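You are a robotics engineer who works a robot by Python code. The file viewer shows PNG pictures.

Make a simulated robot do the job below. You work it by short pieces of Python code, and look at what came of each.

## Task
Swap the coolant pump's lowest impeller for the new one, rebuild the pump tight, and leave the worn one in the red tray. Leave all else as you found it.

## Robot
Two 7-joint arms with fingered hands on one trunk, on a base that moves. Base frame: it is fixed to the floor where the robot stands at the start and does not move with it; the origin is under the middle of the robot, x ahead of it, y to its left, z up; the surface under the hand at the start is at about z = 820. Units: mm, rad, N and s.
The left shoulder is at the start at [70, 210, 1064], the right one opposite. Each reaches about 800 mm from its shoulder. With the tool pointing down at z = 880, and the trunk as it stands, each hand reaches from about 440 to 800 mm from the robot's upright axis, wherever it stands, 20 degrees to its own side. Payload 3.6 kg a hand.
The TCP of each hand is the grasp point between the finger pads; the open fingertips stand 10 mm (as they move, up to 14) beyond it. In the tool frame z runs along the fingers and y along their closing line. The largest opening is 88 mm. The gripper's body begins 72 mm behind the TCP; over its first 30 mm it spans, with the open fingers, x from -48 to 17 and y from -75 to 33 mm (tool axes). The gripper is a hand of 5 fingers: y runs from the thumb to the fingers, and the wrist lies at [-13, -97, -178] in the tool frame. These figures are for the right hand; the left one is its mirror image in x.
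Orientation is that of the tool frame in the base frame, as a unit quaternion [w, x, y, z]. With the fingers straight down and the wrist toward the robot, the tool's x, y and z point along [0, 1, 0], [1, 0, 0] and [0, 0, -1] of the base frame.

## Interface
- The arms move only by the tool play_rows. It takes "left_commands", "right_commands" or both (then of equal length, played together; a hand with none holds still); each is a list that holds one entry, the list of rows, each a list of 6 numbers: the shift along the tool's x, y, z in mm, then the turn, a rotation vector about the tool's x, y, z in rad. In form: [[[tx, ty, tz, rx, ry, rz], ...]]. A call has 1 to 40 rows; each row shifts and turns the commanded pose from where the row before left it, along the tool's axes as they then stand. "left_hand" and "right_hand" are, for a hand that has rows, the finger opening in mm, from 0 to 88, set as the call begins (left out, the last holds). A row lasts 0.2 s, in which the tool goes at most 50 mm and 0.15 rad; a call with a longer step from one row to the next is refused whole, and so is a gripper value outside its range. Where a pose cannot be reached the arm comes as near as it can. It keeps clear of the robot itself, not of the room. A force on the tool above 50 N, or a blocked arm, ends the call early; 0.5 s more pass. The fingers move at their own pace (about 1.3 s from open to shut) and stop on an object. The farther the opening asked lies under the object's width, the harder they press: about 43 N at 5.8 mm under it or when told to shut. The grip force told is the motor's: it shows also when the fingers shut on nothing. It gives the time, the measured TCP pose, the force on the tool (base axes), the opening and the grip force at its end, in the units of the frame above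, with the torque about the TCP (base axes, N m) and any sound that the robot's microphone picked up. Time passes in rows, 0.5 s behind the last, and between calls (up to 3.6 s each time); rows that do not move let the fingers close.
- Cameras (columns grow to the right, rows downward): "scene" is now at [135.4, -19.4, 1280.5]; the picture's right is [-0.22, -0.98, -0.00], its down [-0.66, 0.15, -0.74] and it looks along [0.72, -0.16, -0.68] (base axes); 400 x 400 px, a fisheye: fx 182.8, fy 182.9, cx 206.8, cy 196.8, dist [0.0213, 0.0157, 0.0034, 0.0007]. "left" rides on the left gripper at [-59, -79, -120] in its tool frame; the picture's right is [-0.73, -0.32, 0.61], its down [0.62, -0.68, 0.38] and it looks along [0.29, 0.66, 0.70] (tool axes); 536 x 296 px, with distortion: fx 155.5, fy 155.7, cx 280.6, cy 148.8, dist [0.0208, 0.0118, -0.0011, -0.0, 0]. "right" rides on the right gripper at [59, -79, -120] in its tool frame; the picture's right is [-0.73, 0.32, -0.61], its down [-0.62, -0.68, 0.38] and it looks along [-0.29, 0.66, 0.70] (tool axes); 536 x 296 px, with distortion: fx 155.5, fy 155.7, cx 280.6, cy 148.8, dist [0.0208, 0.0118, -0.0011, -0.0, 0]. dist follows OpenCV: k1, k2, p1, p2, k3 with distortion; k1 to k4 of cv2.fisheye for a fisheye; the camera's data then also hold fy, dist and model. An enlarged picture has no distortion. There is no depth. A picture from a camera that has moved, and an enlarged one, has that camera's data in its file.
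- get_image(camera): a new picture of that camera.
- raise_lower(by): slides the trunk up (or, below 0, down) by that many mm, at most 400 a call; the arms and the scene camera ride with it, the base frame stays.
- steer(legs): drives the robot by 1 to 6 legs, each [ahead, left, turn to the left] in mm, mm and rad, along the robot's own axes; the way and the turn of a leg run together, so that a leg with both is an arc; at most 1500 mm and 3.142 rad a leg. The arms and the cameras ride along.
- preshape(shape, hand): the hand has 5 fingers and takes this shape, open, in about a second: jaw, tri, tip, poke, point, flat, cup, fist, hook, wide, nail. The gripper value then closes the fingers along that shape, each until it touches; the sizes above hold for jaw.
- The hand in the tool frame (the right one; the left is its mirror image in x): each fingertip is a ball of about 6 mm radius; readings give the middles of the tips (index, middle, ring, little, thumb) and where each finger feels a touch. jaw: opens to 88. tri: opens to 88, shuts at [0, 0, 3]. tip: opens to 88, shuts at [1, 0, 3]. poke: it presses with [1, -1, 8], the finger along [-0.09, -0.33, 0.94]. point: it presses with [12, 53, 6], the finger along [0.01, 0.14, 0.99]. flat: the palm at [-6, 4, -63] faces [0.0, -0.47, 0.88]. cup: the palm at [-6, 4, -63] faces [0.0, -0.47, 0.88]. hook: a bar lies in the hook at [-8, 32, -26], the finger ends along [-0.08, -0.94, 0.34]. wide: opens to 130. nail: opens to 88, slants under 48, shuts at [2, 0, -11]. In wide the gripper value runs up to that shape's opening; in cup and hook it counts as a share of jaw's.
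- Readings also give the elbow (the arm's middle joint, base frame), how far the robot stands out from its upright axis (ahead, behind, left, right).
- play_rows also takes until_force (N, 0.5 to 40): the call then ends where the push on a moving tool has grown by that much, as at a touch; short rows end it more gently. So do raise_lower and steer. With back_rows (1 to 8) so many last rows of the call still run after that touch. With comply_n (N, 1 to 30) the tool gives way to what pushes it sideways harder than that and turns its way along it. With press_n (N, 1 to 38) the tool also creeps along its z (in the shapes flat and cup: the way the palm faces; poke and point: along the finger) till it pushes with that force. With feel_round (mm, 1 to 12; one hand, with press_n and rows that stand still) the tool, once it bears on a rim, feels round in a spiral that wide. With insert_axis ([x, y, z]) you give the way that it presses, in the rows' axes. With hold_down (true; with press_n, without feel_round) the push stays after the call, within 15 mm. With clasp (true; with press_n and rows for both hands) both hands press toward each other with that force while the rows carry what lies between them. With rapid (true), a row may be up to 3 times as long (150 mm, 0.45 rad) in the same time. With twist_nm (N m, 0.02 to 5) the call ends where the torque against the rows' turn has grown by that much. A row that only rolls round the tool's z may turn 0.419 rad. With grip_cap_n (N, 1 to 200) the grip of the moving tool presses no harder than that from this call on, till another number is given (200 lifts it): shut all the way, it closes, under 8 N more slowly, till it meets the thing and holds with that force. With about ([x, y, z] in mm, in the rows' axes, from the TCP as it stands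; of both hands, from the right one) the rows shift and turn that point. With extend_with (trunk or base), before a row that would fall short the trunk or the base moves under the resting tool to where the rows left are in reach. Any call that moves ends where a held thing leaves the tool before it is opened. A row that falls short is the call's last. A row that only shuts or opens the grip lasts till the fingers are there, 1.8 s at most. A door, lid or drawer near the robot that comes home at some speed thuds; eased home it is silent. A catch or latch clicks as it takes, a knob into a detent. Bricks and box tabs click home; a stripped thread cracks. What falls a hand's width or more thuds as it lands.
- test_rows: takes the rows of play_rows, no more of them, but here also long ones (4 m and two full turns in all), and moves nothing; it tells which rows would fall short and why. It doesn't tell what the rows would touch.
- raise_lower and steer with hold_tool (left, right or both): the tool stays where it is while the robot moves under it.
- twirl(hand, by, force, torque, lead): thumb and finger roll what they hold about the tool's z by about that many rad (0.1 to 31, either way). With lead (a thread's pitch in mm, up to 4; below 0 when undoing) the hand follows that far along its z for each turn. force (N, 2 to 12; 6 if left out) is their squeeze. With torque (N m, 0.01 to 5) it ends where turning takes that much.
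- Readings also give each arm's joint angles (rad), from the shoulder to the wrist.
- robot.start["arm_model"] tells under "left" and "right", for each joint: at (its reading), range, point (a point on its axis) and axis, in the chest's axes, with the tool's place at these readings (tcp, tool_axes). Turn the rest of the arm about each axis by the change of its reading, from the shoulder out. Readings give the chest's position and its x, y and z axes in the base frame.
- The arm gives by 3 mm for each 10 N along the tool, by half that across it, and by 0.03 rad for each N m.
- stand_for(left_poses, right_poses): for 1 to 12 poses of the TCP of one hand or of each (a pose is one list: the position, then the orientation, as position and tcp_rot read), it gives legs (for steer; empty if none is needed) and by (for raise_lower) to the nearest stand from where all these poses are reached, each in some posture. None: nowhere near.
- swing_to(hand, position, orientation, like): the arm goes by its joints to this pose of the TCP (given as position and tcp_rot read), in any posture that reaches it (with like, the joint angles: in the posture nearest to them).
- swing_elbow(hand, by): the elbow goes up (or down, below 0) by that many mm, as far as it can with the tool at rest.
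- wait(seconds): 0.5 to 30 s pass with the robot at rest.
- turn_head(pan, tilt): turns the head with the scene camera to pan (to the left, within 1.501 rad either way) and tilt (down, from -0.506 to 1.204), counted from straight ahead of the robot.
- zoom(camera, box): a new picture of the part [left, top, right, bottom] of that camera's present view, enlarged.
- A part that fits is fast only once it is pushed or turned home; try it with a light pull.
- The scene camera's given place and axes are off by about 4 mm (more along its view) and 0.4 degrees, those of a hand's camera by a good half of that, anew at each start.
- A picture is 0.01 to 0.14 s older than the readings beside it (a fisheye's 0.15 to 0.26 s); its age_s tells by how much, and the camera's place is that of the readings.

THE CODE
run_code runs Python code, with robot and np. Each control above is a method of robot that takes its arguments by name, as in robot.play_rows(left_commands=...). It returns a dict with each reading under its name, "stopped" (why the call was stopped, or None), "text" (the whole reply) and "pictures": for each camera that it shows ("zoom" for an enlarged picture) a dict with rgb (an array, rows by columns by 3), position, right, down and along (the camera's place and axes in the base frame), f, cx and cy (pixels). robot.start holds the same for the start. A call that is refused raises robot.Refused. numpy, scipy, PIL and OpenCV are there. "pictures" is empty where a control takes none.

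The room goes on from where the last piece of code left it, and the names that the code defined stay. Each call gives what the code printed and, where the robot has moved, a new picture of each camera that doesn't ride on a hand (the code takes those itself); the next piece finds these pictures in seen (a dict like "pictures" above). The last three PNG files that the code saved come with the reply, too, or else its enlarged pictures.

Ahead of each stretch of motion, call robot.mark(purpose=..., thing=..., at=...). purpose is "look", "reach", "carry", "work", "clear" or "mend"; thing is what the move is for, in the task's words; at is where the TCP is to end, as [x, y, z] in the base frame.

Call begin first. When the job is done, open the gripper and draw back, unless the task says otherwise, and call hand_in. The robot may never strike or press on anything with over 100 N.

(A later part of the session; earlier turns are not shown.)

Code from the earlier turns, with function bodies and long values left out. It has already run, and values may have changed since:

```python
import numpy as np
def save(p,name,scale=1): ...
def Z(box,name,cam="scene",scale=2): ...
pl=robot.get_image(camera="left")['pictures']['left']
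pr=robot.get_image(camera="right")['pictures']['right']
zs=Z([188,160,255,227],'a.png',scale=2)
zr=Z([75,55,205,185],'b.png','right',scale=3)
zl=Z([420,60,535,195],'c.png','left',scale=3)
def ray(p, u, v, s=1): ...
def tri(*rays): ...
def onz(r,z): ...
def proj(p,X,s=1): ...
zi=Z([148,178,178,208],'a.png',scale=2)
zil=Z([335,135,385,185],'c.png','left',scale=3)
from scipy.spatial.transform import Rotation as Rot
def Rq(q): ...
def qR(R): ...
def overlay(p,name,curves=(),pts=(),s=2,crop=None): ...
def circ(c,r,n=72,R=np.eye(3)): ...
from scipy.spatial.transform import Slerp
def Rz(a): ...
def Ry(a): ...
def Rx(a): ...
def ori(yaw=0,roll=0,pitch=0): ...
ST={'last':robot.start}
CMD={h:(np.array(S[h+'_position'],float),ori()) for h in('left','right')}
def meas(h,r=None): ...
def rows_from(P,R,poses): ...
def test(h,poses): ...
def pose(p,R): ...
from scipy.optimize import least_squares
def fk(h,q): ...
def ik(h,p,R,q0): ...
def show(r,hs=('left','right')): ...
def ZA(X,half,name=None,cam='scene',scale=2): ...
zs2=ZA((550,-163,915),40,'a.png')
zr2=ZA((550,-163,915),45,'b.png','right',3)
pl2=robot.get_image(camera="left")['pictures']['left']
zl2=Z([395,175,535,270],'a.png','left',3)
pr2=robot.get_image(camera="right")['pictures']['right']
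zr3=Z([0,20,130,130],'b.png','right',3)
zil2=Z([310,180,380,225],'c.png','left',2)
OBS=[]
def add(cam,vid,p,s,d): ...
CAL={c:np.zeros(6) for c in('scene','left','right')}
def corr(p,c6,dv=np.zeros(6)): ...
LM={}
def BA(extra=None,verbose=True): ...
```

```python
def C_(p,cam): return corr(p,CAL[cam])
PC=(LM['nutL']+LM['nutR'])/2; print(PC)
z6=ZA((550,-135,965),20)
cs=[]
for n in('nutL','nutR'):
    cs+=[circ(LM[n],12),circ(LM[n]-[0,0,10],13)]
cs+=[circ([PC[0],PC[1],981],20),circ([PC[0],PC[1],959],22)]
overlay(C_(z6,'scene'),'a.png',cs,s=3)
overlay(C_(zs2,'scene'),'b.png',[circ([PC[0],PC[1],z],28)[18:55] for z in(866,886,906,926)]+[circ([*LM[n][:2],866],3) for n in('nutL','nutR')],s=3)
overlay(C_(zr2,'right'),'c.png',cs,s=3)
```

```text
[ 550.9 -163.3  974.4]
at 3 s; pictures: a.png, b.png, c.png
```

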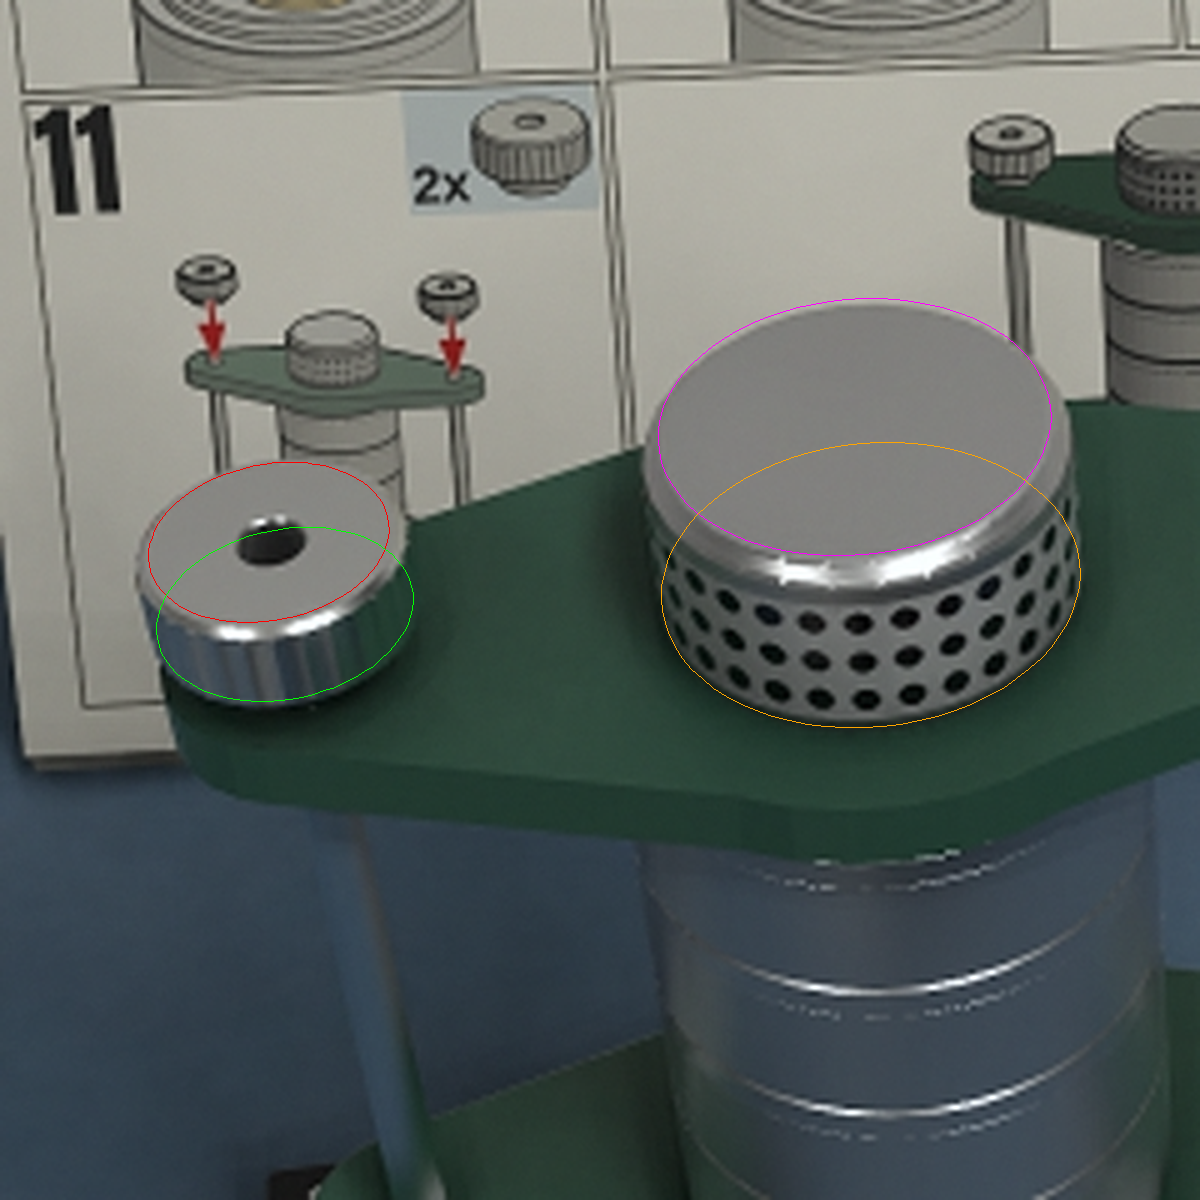

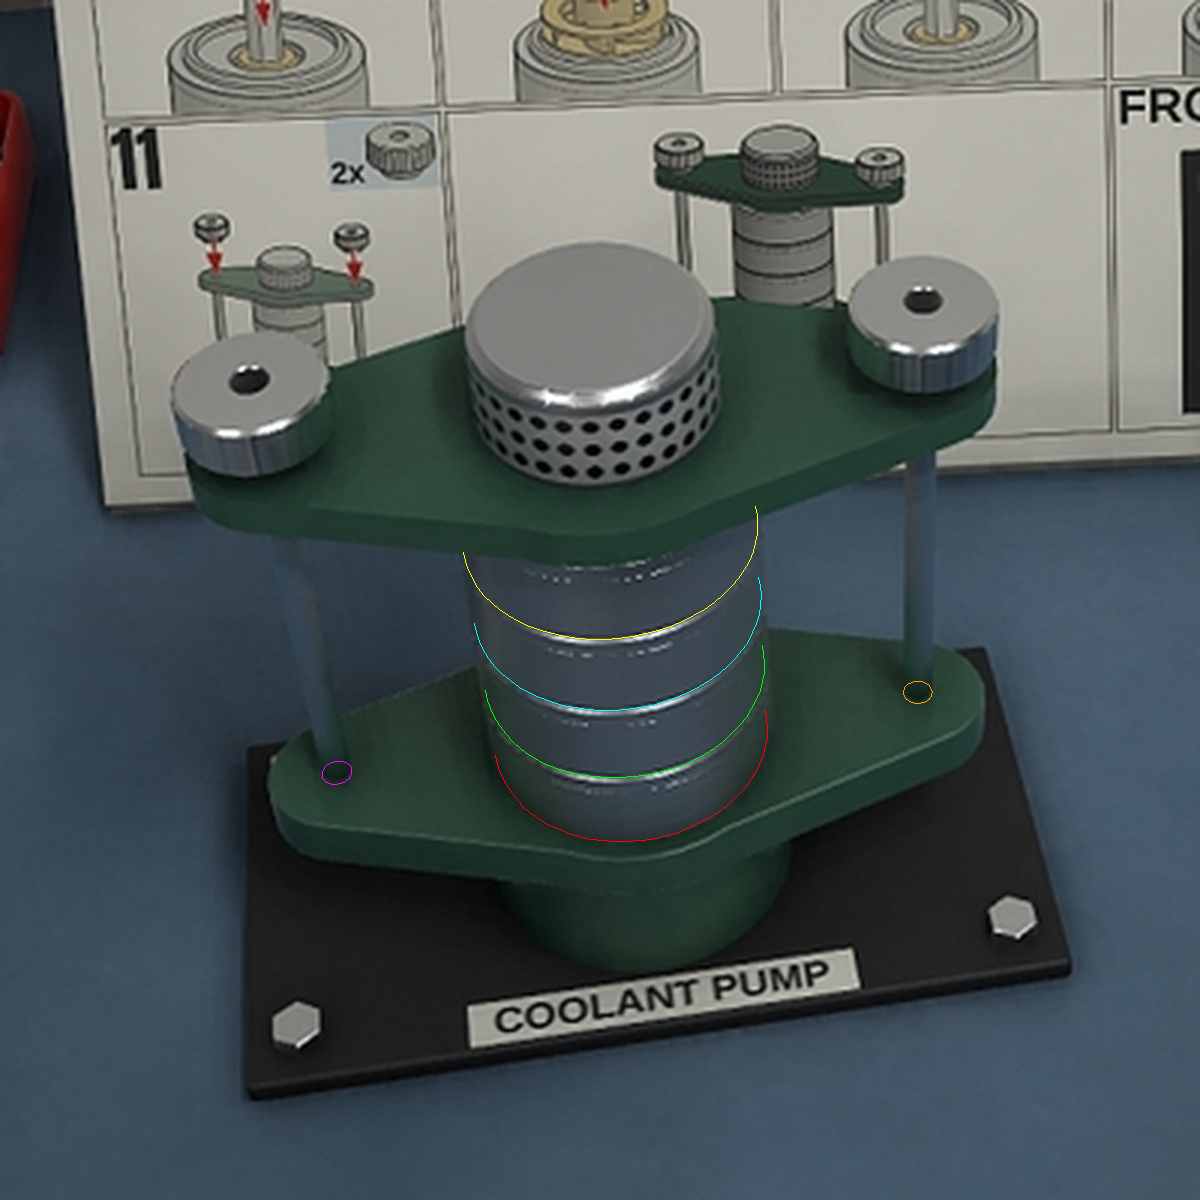

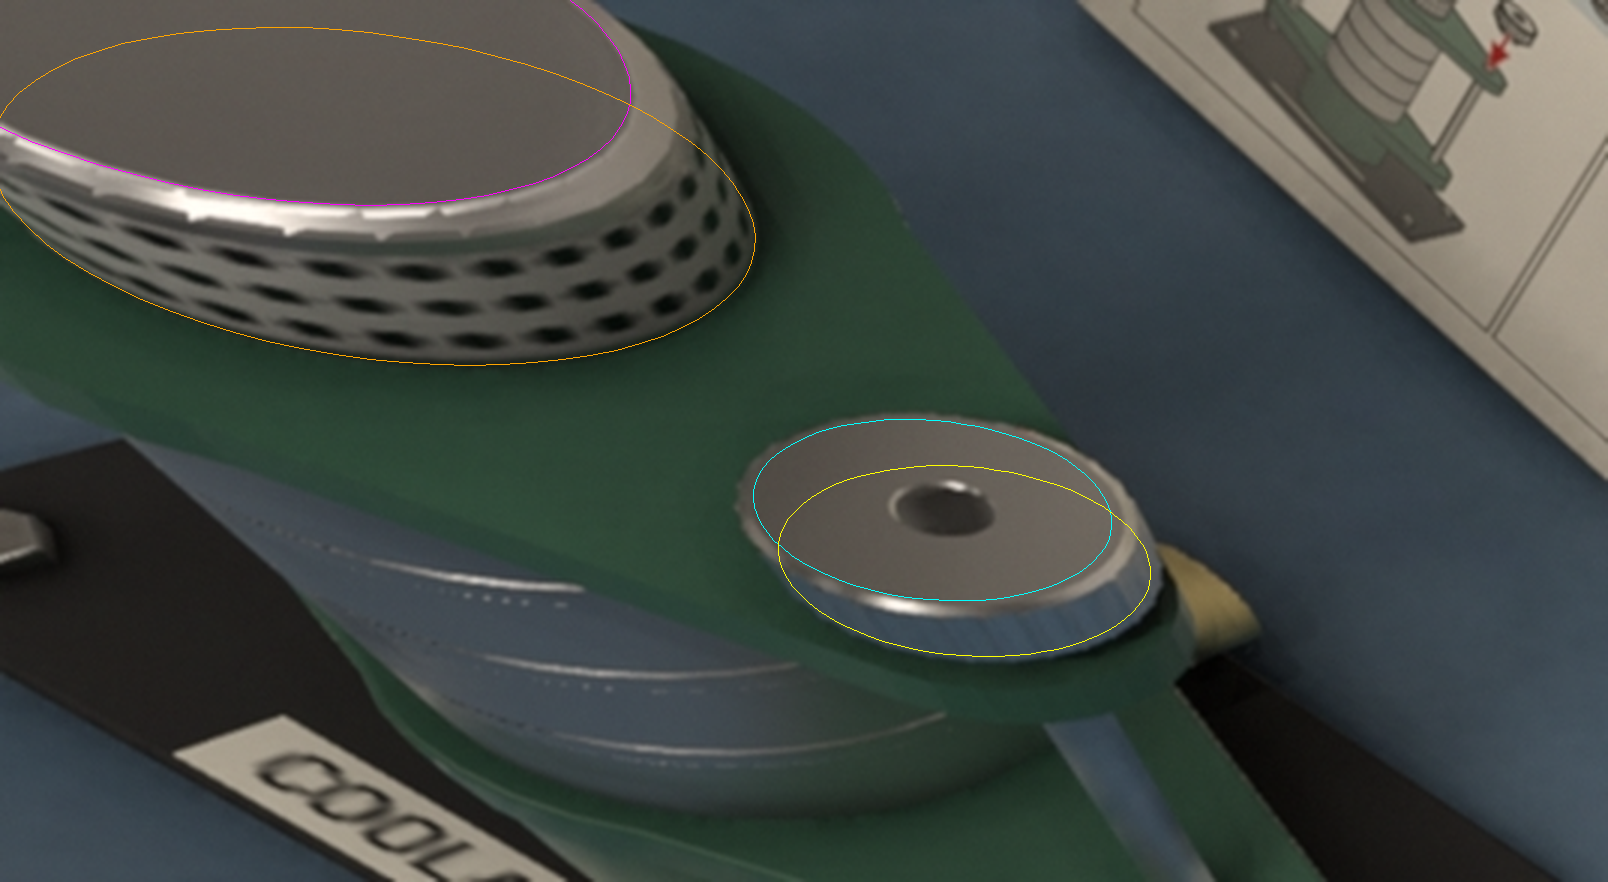

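```python
from scipy.ndimage import gaussian_filter1d
def plan(h,wps,v=40,w=0.12,blend=12,acc=14,vend=None):
    P,R=CMD[h]
    pts=[P]+[np.array(p,float) for p,_ in wps]; Rs=[R]
    for _,r in wps: Rs.append(Rs[-1] if r is None else r)
    L=[max(np.linalg.norm(pts[i+1]-pts[i]),Rot.from_matrix(Rs[i].T@Rs[i+1]).magnitude()*v/w,1e-3) for i in range(len(wps))]
    s=np.r_[0,np.cumsum(L)]; T=s[-1]
    N=max(int(T*2),4); g=np.linspace(0,T,N)
    X=np.stack([np.interp(g,s,[p[k] for p in pts]) for k in range(3)],1)
    if blend>0 and len(wps)>1:
        sg=blend/(T/N)/2; m=min(int(4*sg)+1,N-1)
        Xp=np.r_[2*X[0]-X[m:0:-1],X,2*X[-1]-X[-2:-m-2:-1]]
        X=gaussian_filter1d(Xp,sg,axis=0,mode='nearest')[m:m+N]; X[0]=pts[0]; X[-1]=pts[-1]
    sl=Slerp(s,Rot.from_matrix(np.array(Rs)))
    n=1
    while True:
        k=np.arange(n); st=np.minimum(v,np.minimum(acc*(k+0.7),(acc if vend is None else vend)*(n-1-k+0.5)))
        if st.sum()>=T: break
        n+=1
    c=np.minimum(np.cumsum(st)*T/st.sum(),T)
    out=[(np.array([np.interp(x,g,X[:,k]) for k in range(3)]),sl(x).as_matrix()) for x in c]
    out[-1]=(pts[-1],Rs[-1]); return out
def run(h,poses,hand=None,quiet=False,still=0,**kw):
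    rows=rows_from(*CMD[h],poses)+[[0.]*6]*still
    a={h+'_commands':[rows]}
    if hand is not None: a[h+'_hand']=hand
    r=robot.play_rows(**a,**kw)
    if r['stopped'] or 'press_n' in kw or 'comply_n' in kw: CMD[h]=meas(h,r)
    elif poses: CMD[h]=poses[-1]
    if quiet and not r['stopped']: ST['last']=r
    else: show(r,[h])
    return r
def go(h,wps,hand=None,v=40,w=0.12,blend=12,acc=14,vend=None,check=True,**kw):
    poses=plan(h,wps,v,w,blend,acc,vend)
    if check:
        t=test(h,poses)
        if not t.startswith('every row'): raise Exception(t)
    return run(h,poses,hand,**kw)
def sync(h): CMD[h]=meas(h)
for h in('left','right'): CMD[h]=(meas(h)[0],ori())
NR=LM['nutR'].copy(); NL=LM['nutL'].copy()
robot.mark(purpose="reach",thing="right thumb nut",at=[NR[0],NR[1],972])
r=go('right',[((NR[0],NR[1]-15,1040),ori()),((NR[0],NR[1],1000),ori())],hand=44,blend=30)
def tips(h,r=None):
    r=r or ST['last']; P,R=meas(h,r); return P+np.array(r[h+'_fingertips'])@R.T
zr4=ZA(NR+[0,0,10],32,None,'right')
overlay(C_(zr4,'right'),'a.png',[circ(NR,12.5)],tips('right'),s=3)
zs4=ZA(NR+[0,0,15],22)
overlay(C_(zs4,'scene'),'b.png',[circ(NR,12.5)],tips('right'),s=2)
```

```text
t 6.3 stopped: None
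right [ 547.6 -221.7 1000.1] dev [-0.9  1.6  0.1] rot [ 0.   0.  -0.1] F [-0.6, 0.6, 0.6] T [0.01, -0.01, 0.0] w 42.7 gf 0.2
  | right_fingertips: [[0.0, 28.1, 3.2], [-7.5, -3.3, -40.4], [-21.8, -5.8, -46.2], [-30.8, -7.3, -52.2], [-0.3, -28.6, 2.1]]
  | right joints allow a turn about the tool's z of: [1.396, -2.094]
at 6 s; pictures: scene, a.png, b.png
```

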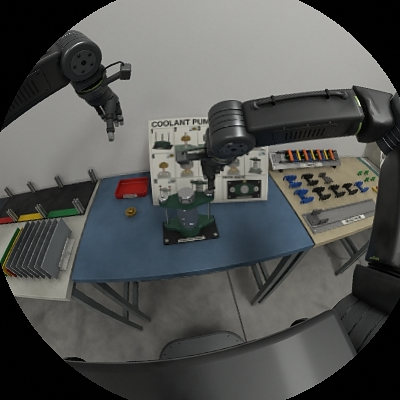

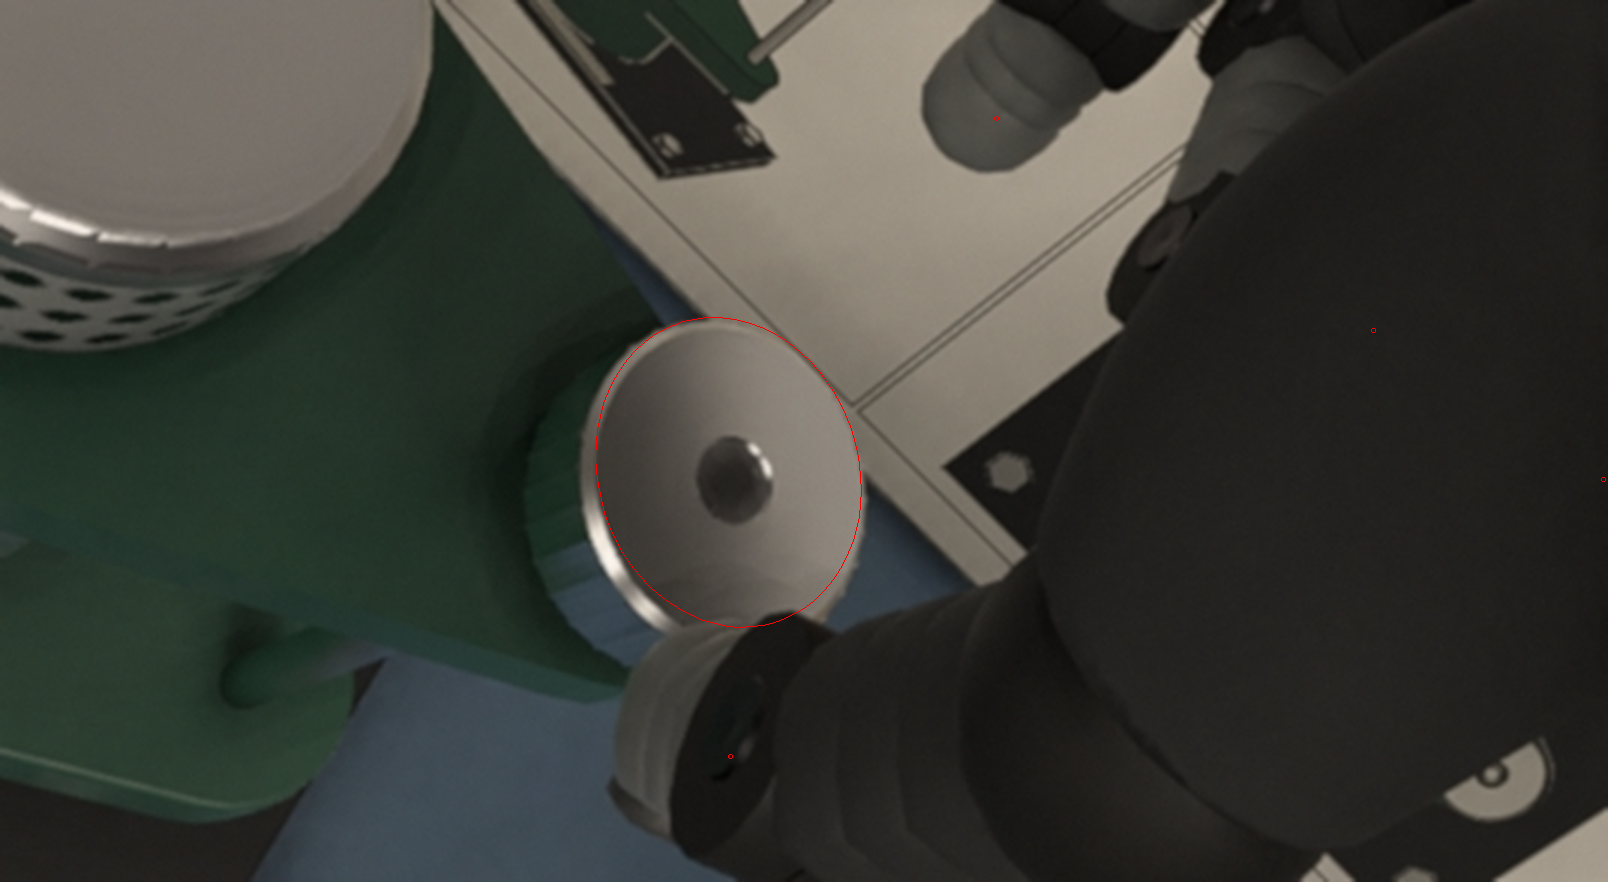

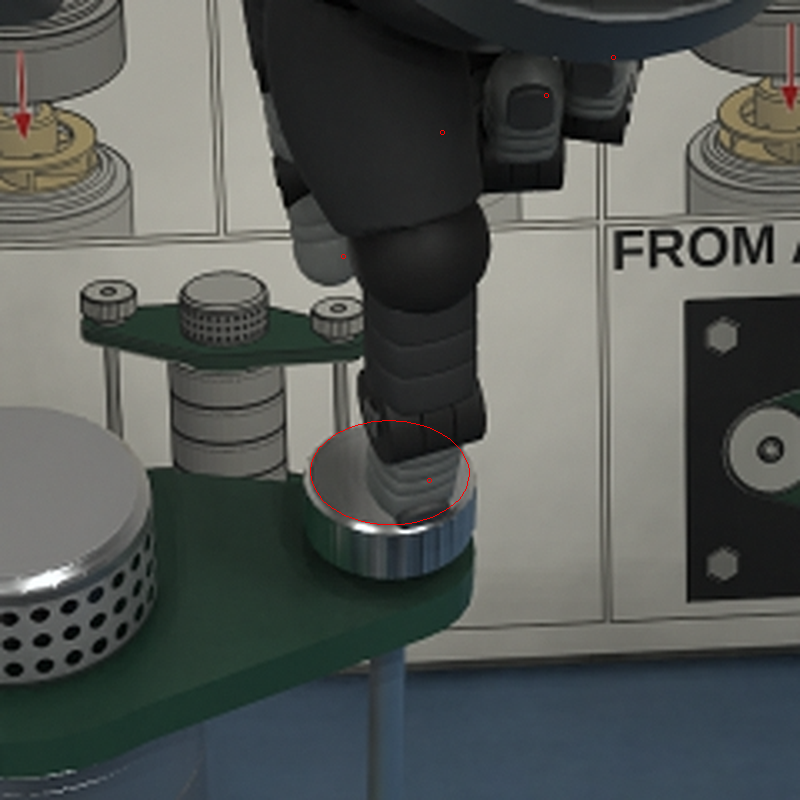

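```python
def rel(h,d,R=None): return (CMD[h][0]+np.array(d,float),R)
def to(h,p,R=None):
    # target given in measured coordinates: take out the present offset between command and reading
    return (np.array(p,float)-(meas(h)[0]-CMD[h][0]),R)
r=go('right',[to('right',(548.3,-225.1,972.3))],v=15,acc=8)
r=run('right',[],hand=0,still=1,grip_cap_n=8)
print(r['text'])
zr5=ZA(NR+[0,0,0],30,None,'right')
overlay(C_(zr5,'right'),'a.png',[circ(NR,12.5)],tips('right'),s=3)
zs5=ZA(NR+[0,0,5],18)
overlay(C_(zs5,'scene'),'b.png',[circ(NR,12.5)],tips('right'),s=2)
```

```text
t 7.6 stopped: None
right [ 549.  -226.1  973.6] dev [-0.2  0.6  1.4] rot [ 0.   0.  -0.1] F [-0.2, -0.4, 0.9] T [-0.02, 0.01, -0.01] w 42.7 gf 0.0
  | right_fingertips: [[0.0, 28.1, 3.2], [-7.5, -3.3, -40.4], [-21.8, -5.8, -46.2], [-30.8, -7.3, -52.2], [-0.3, -28.6, 2.1]]
  | right joints allow a turn about the tool's z of: [1.396, -2.269]
t 9.4 stopped: None
right [ 549.2 -226.   973.3] dev [-0.   0.7  1.1] rot [ 0.1  0.1 -0.1] F [0.0, 0.0, -0.8] T [0.03, 0.02, 0.08] w 22.8 gf 7.9
  | right_mean force: [-0.02, 0.17, -0.02]
  | right_fingertips: [[0.1, 15.2, 2.5], [-6.3, -2.7, -45.3], [-21.3, -6.2, -51.1], [-29.6, -7.0, -56.5], [-0.4, -18.8, 2.5]]
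  | right_touch: [[-0.9, 11.8, 3.2], -, -, -, [-0.2, -14.9, 2.1]]
  | right joints allow a turn about the tool's z of: [1.396, -2.269]
time: 9.4
left_position: [628.0, -13.9, 1140.6]
left_tcp_rot: [-0.001, 0.707, 0.707, 0.0]
left_force: [0.0, 0.2, 0.0]
left_mean force: [0.01, -0.08, 0.13]
left_torque: [0.01, 0.0, 0.02]
left_grip_width: 87.6
left_finger_force: 0.1
left_shape: jaw
left_fingertips: [[-5.0, 48.9, 2.1], [9.0, 49.9, 3.9], [22.0, 49.7, -0.4], [36.6, 48.4, -16.6], [0.7, -50.1, 0.4]]
left_joint angles: [2.286, 0.529, -1.768, 1.518, 1.639, -1.412, 0.977]
left_elbow: [352.3, 220.9, 1241.1]
right_position: [549.2, -226.0, 973.3]
right_tcp_rot: [-0.001, 0.708, 0.707, 0.0]
right_force: [0.0, 0.0, -0.8]
right_mean force: [-0.02, 0.17, -0.02]
right_torque: [0.03, 0.02, 0.08]
right_grip_width: 22.8
right_finger_force: 7.9
right_shape: tip
right_fingertips: [[0.1, 15.2, 2.5], [-6.3, -2.7, -45.3], [-21.3, -6.2, -51.1], [-29.6, -7.0, -56.5], [-0.4, -18.8, 2.5]]
right_touch: [[-0.9, 11.8, 3.2], -, -, -, [-0.2, -14.9, 2.1]]
right_joint angles: [2.367, 0.635, -2.157, 2.154, 1.388, -1.091, 1.527]
right_elbow: [335.7, -489.9, 1240.8]
right joints allow a turn about the tool's z of: [1.396, -2.269]
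trunk travel left (down, up): [-600.0, 340.0]
robot x, y, heading: [69.6, -118.9, 0.0]
stands out: [623.0, 267.0, 411.0, 446.0]
chest position: [72.9, -118.7, 1064.5]
chest axes: [[1.0, -0.0021, -0.003], [0.0021, 1.0, -0.0001], [0.003, 0.0001, 1.0]]
head pan, tilt: [-0.22, 0.74]
at 9 s; pictures: scene, a.png, b.png
```

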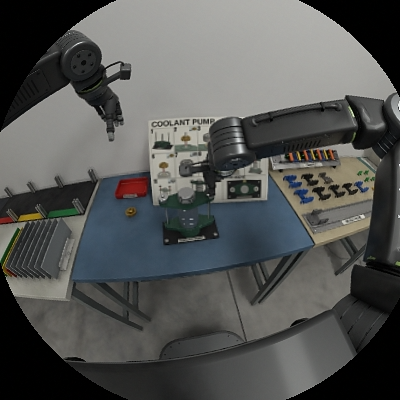

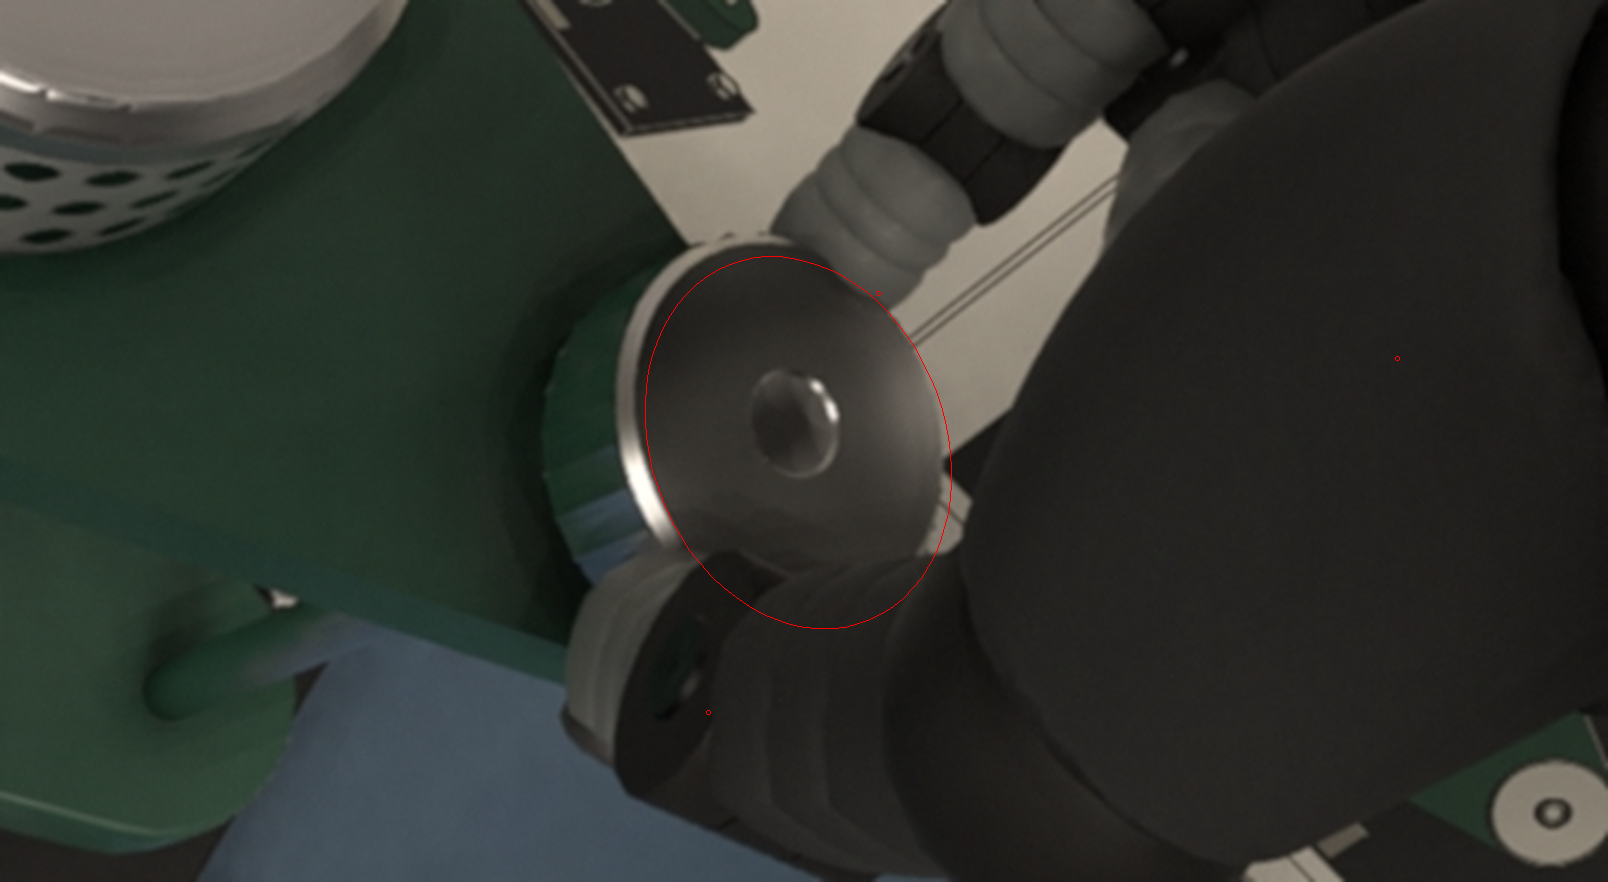

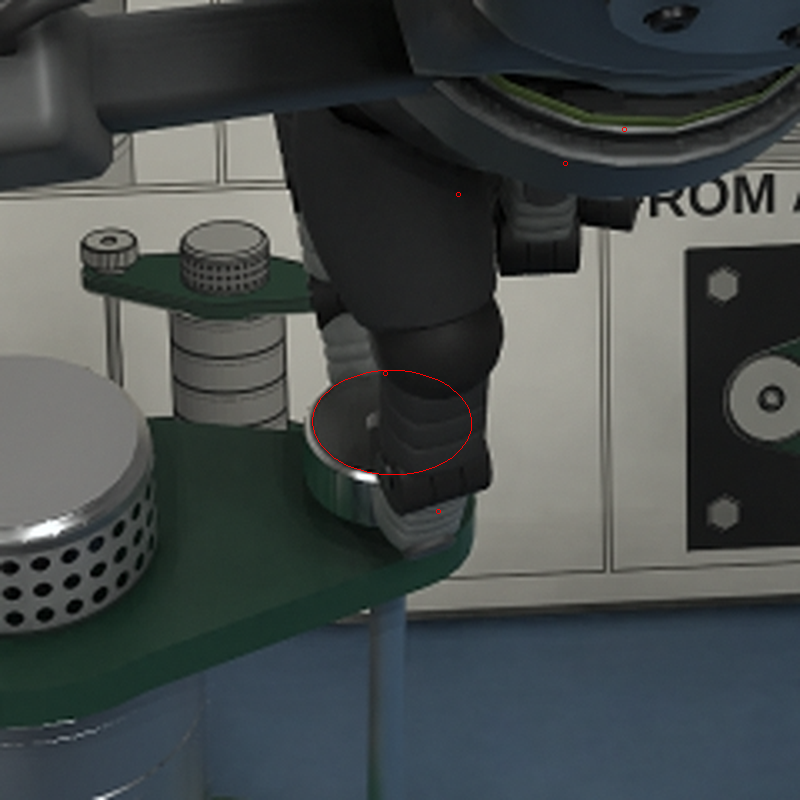

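```python
robot.mark(purpose="work",thing="right thumb nut",at=[548,-225,972])
r=run('right',[(CMD['right'][0]+[-1.0,0,0],CMD['right'][1])],hand=0,still=2,grip_cap_n=35)
for i in range(4):
    P,R=CMD['right']
    r=run('right',[(P,R@Rz(-2)),(P,R@Rz(-4))],quiet=True)
    print(i,r['right_torque'],r['right_force'],r['right_grip_width'],r['right_finger_force'],r.get('right_touch'),r['stopped'])
```

```text
t 10.2 stopped: None
right [ 546.7 -223.8  972.4] dev [-1.5  2.9  0.2] rot [ 0.   0.  -0.1] F [-4.1, 0.5, 0.7] T [-0.01, -0.03, 0.04] w 19.4 gf 34.7
  | right_mean force: [-2.08, 0.23, 0.01]
  | right_fingertips: [[0.9, 16.1, 3.0], [-6.0, -1.5, -49.1], [-21.2, -5.0, -53.3], [-30.8, -5.5, -59.3], [-1.1, -16.1, 2.0]]
  | right_touch: [[0.3, 13.8, 2.6], -, -, -, [-1.3, -13.2, 1.7]]
  | right joints allow a turn about the tool's z of: [1.396, -2.269]
0 [-0.04, 0.0, -0.02] [-3.8, -1.6, -0.4] 19.1 35.7 [[-0.4, 13.6, 3.2], None, None, None, [0.6, -13.3, 2.0]] None
1 [0.01, -0.05, 0.01] [-2.5, -0.6, 0.7] 19.1 35.4 [[0.4, 14.2, 3.1], None, None, None, [2.7, -12.7, 1.3]] None
2 [-0.06, -0.03, -0.04] [-2.4, -2.9, 0.5] 19.1 35.0 [[0.1, 14.5, 2.7], None, None, None, [4.0, -12.4, 1.2]] None
3 [-0.04, -0.03, -0.02] [-4.4, -2.6, 1.2] 19.2 35.2 [[0.7, 14.3, 2.8], None, None, None, [2.1, -11.7, 1.8]] None
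at 14 s; pictures: scene
```

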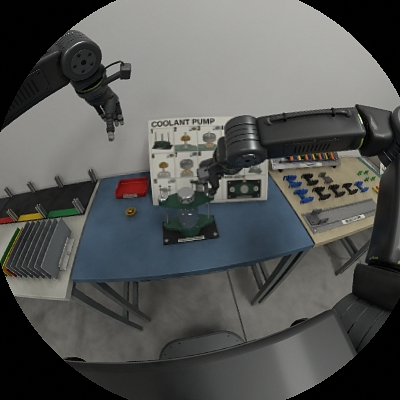

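```python
r=robot.twirl(hand="right",by=-6.3,force=8,torque=0.8,lead=-1.0); show(r,['right'])
zr5=ZA(NR+[0,0,0],30,None,'right')
overlay(C_(zr5,'right'),'a.png',[circ(NR,12.5)],tips('right'),s=2)
zs5=ZA(NR+[0,0,5],17)
overlay(C_(zs5,'scene'),'b.png',[circ(NR,12.5),circ(NR-[0,0,10],13.5)],tips('right'),s=2)
```

```text
t 54.5 stopped: None
right [ 548.1 -223.6  975.5] dev [-0.1  3.1  3.3] rot [-0.  -0.3 60.7] F [-0.4, -0.5, 0.1] T [-0.01, -0.01, -0.02] w 29.1 gf 0.0
  | right_mean force: [-0.15, 0.37, -0.41]
  | right_fingertips: [[-0.1, 20.3, 2.6], [-6.7, -3.2, -40.3], [-20.7, -5.2, -48.4], [-30.0, -7.0, -51.5], [0.6, -21.3, 2.8]]
  | fingers rolled: -6.301
  | strokes: 5
at 54 s; pictures: scene, a.png, b.png
```

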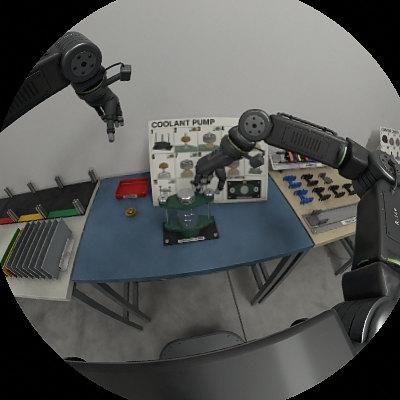

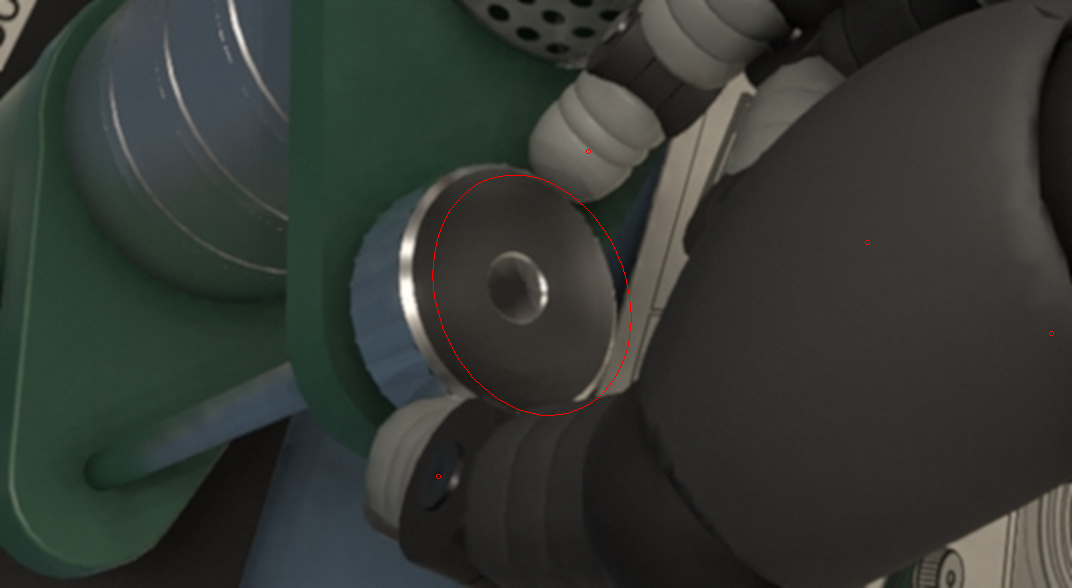

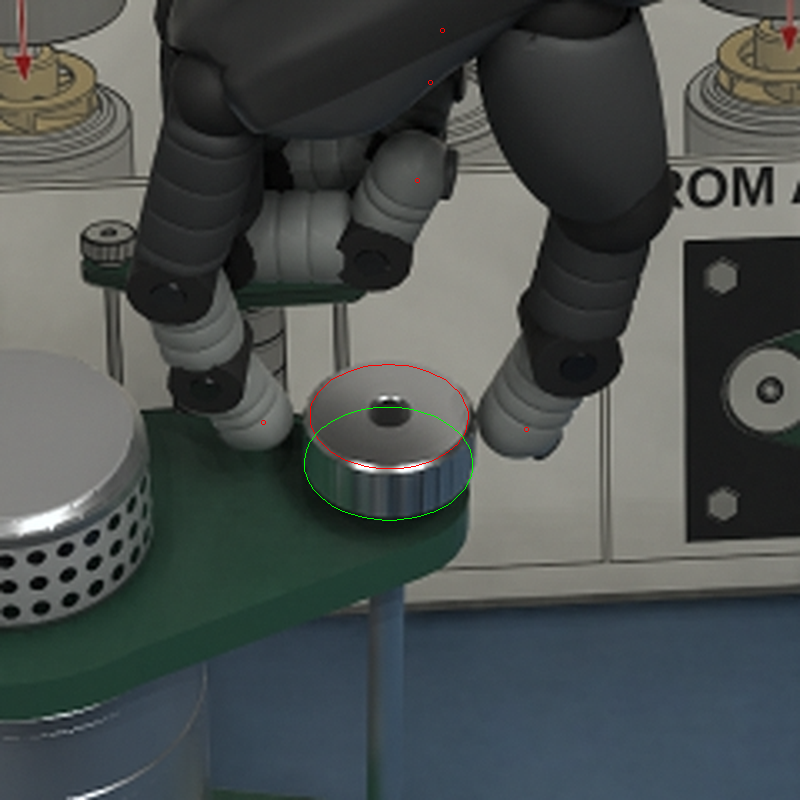

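```python
BOXN=[182,172,216,206]
def scn(box=BOXN,name=None,s=2):
    z=robot.zoom(camera='scene',box=box)['pictures']['zoom']
    if name: save(z,name,s)
    return z
n1=scn(name='a.png')
sync('right')
r=run('right',[rel('right',[0,0,-2.2],CMD['right'][1])],quiet=True)
r=robot.twirl(hand="right",by=-6.3,force=6,lead=-1.0); show(r,['right'])
n2=scn(name='b.png')
```

```text
t 104.7 stopped: None
right [ 548.  -226.1  976.5] dev [-0.1 -2.5  3.2] rot [ 0.4 -0.4  0.7] F [1.2, 0.2, -0.5] T [0.02, 0.01, -0.01] w 26.4 gf 0.2
  | right_mean force: [-0.11, 0.17, 0.26]
  | right_fingertips: [[-0.3, 20.6, 4.3], [-6.7, -3.2, -40.3], [-21.2, -5.9, -47.4], [-30.5, -7.0, -51.8], [0.6, -21.3, 2.8]]
  | fingers rolled: -6.301
  | strokes: 5
at 105 s; pictures: scene, a.png, b.png
```

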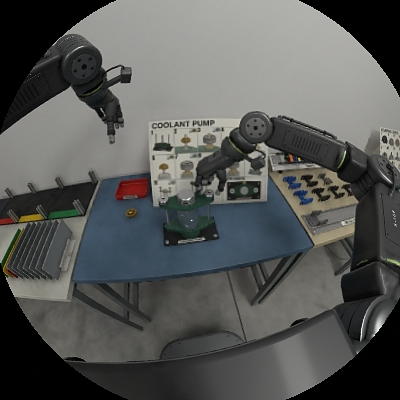

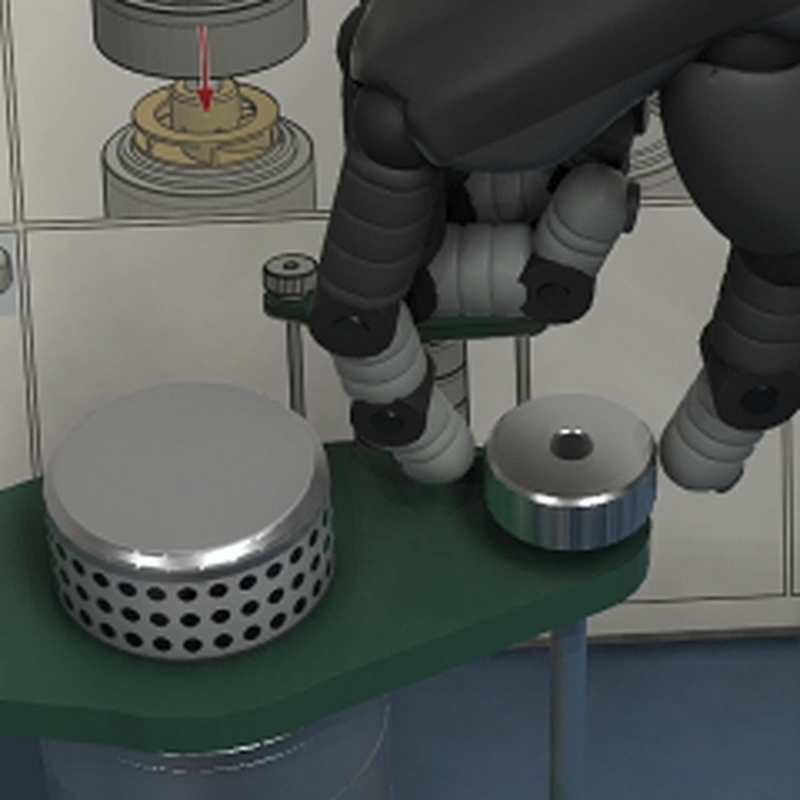

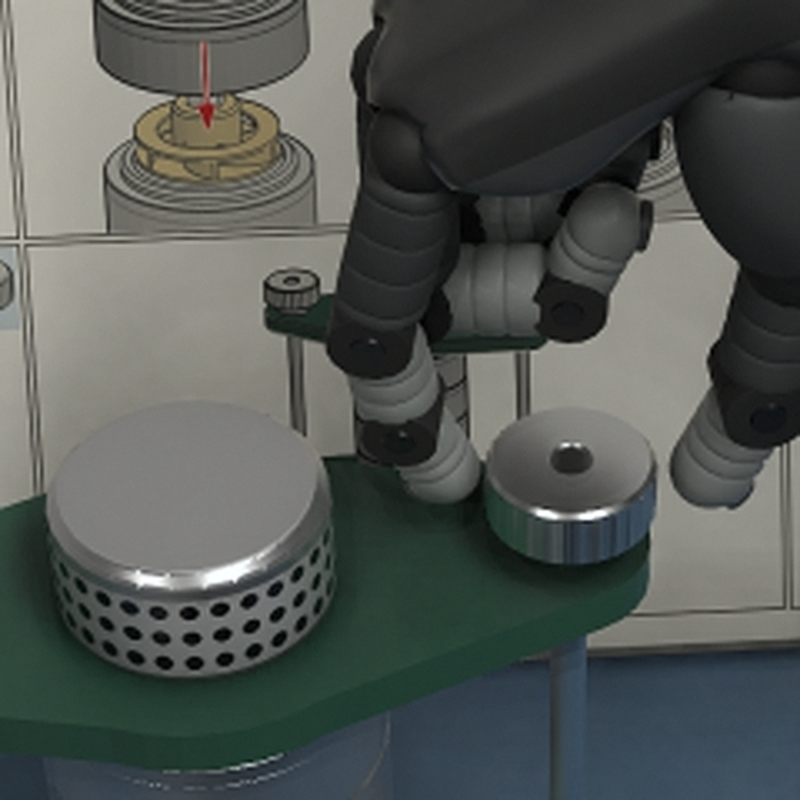

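```python
def yaw_of(R): return np.degrees(np.arctan2(R[1,1],R[0,1]))
def spin(h,yaw_to,d0=(0,0,0),d1=(0,0,0),step=0.27,level=True):
    P,R=CMD[h]; y0=yaw_of(R); D=np.radians(yaw_to-y0); A=abs(D)
    n=max(int(np.ceil((A-0.22)/step)),0)
    st=np.array([0.11]+[(A-0.22)/n]*n+[0.11]) if n>0 else np.array([A/2,A/2])
    ys=y0+np.sign(D)*np.degrees(np.cumsum(st))
    out=[(P+np.array(d0,float),ori(y)) for y in ys]
    out[-1]=(P+np.array(d0,float)+np.array(d1,float),ori(yaw_to))
    return out
sync('right')
d=np.array([547.3,-224.0,974.2])-meas('right')[0]; print(d,yaw_of(CMD['right'][1]))
ps_=spin('right',-65,d0=d); print(test('right',ps_))
r=run('right',ps_,hand=36)
r=run('right',[],hand=0,still=1,grip_cap_n=9)
print(test('right',spin('right',110)))
zr5=ZA(NR+[0,0,0],30,None,'right')
overlay(C_(zr5,'right'),'a.png',[circ(NR+[0,0,2],12.5)],tips('right'),s=2)
n2=scn(name='b.png')
```

```text
[-0.7  2.1 -2.3] 77.37302627203037
every row is in reach
right fingertips at the last pose, as now bent (base frame): [[556.0, -243.0, 970.0], [539.0, -224.0, 1014.0], [525.0, -227.0, 1021.0], [516.0, -230.0, 1026.0], [538.0, -205.0, 971.0]]
t 107.4 stopped: None
right [ 544.8 -223.4  974.3] dev [-2.5  0.6  0.1] rot [ 0.1  0.  -0.2] F [0.2, -1.1, 0.1] T [0.01, 0.02, -0.02] w 32.0 gf 0.1
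  | right_fingertips: [[0.6, 24.0, 3.6], [-7.2, -3.5, -38.9], [-21.2, -5.9, -47.4], [-30.5, -7.0, -51.8], [-0.4, -23.8, 2.2]]
  | right joints allow a turn about the tool's z of: [0.349, -3.316]
t 108.8 stopped: None
right [ 548.2 -224.   974. ] dev [ 0.9  0.  -0.2] rot [ 0.1  0.  -0. ] F [2.5, 0.1, 0.5] T [0.0, -0.01, -0.02] w 20.3 gf 8.7
  | right_mean force: [0.75, -0.19, -0.11]
  | right_fingertips: [[-1.1, 18.0, 2.7], [-6.6, -3.1, -44.7], [-21.2, -6.7, -50.9], [-30.2, -6.8, -55.2], [0.6, -16.2, 3.2]]
  | right_touch: [[-0.9, 15.6, 4.4], -, -, -, [-1.4, -12.2, 3.4]]
  | right joints allow a turn about the tool's z of: [0.349, -3.316]
every row is in reach
right fingertips at the last pose, as now bent (base frame): [[541.0, -207.0, 970.0], [554.0, -224.0, 1020.0], [569.0, -222.0, 1025.0], [577.0, -219.0, 1030.0], [552.0, -239.0, 971.0]]
at 109 s; pictures: scene, a.png, b.png
```

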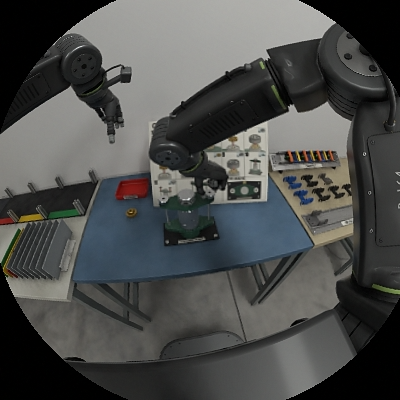

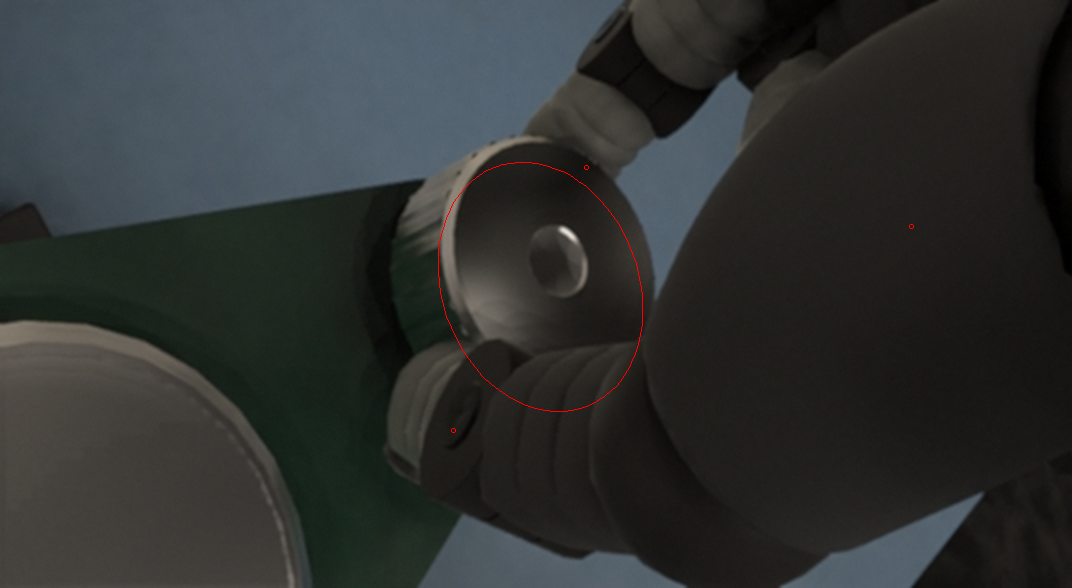

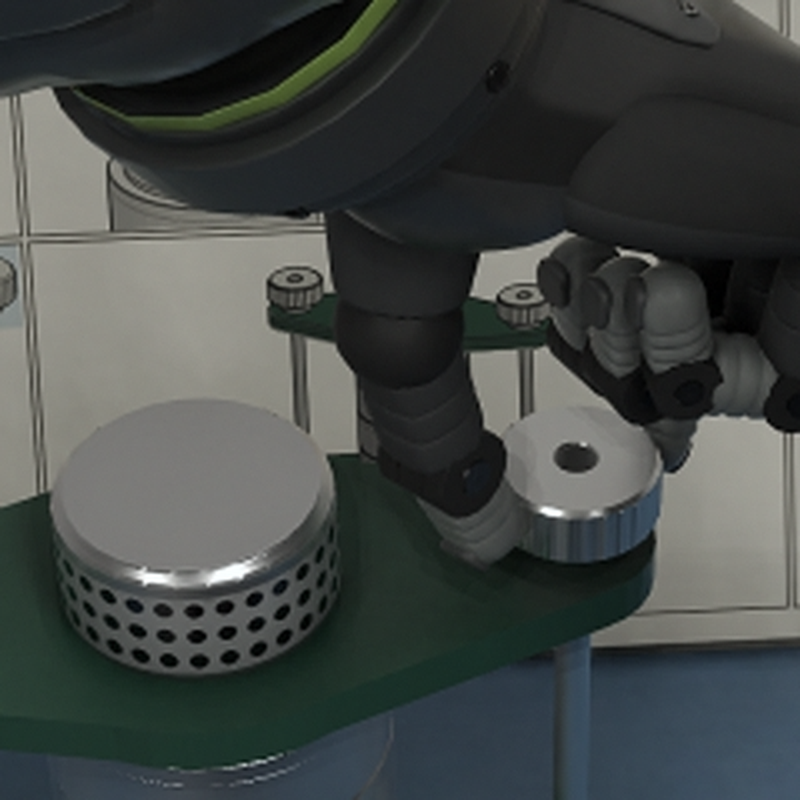

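```python
MOUNT={}
for h,p in(('left',pl),('right',pr)):
    P,R=meas(h,robot.start)
    A=R.T@np.stack([p['right'],p['down'],p['along']],1); U,_,Vt=np.linalg.svd(A); A=U@Vt
    MOUNT[h]=(R.T@(np.array(p['position'])-P),A); print(h,MOUNT[h][0],np.round(A.T,3).tolist())
def tcam(p,h,cal=True):
    q=dict(p); q['position']=MOUNT[h][0]; q['right'],q['down'],q['along']=MOUNT[h][1].T
    return corr(q,CAL[h]) if cal else q
HB={}
for h in('left','right'):
    u,v=proj(tcam(pl if h=='left' else pr,h),np.array([0,0,3.])); print(u,v)
    HB[h]=[int(u-54),int(v-30),int(u+54),int(v+30)]
PICS=[]
def hz(h,name=None,s=2,box=None,curves=None,pts=None):
    z=robot.zoom(camera=h,box=box or HB[h])['pictures']['zoom']; PICS.append((h,z,ST['last'],CMD[h]))
    if name:
        overlay(tcam(z,h),name,curves or [],pts if pts is not None else [],s=s)
    return z
t1=hz('right','a.png',curves=[circ([0,0,-2.2],12.5),circ([0,0,-2.2],3.2)])
ps_=spin('right',108,d0=(0.3,-0.6,1.2))
r=run('right',ps_,still=3)
t2=hz('right','b.png',curves=[circ([0,0,-1.5],12.5),circ([0,0,-1.5],3.2)])
n3=scn(name='c.png')
```

```text
left [ -60.2  -78.4 -118.9] [[-0.725, -0.324, 0.608], [0.625, -0.68, 0.383], [0.29, 0.658, 0.695]]
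right [  59.7  -78.  -122.1] [[-0.727, 0.324, -0.605], [-0.622, -0.683, 0.382], [-0.29, 0.655, 0.698]]
286.8494059798163 180.69304817864585
273.6847925815165 179.75372451277516
t 112.5 stopped: None
right [ 546.9 -224.7  974.9] dev [-0.7 -0.1 -0.5] rot [ 0.   0.  -0.3] F [-1.0, -1.4, -0.3] T [-0.02, 0.02, 0.02] w 22.0 gf 3.7
  | right_mean force: [-1.52, -0.87, -0.42]
  | right_fingertips: [[1.0, 16.9, 4.2], [-7.0, -2.5, -47.5], [-20.6, -3.7, -54.2], [-30.9, -4.5, -58.3], [0.4, -18.1, 1.9]]
  | right_touch: [[0.4, 13.2, 4.8], -, -, -, [-0.2, -13.1, 2.2]]
  | right joints allow a turn about the tool's z of: [3.316, -0.349]
at 113 s; pictures: scene, a.png, b.png, c.png
```

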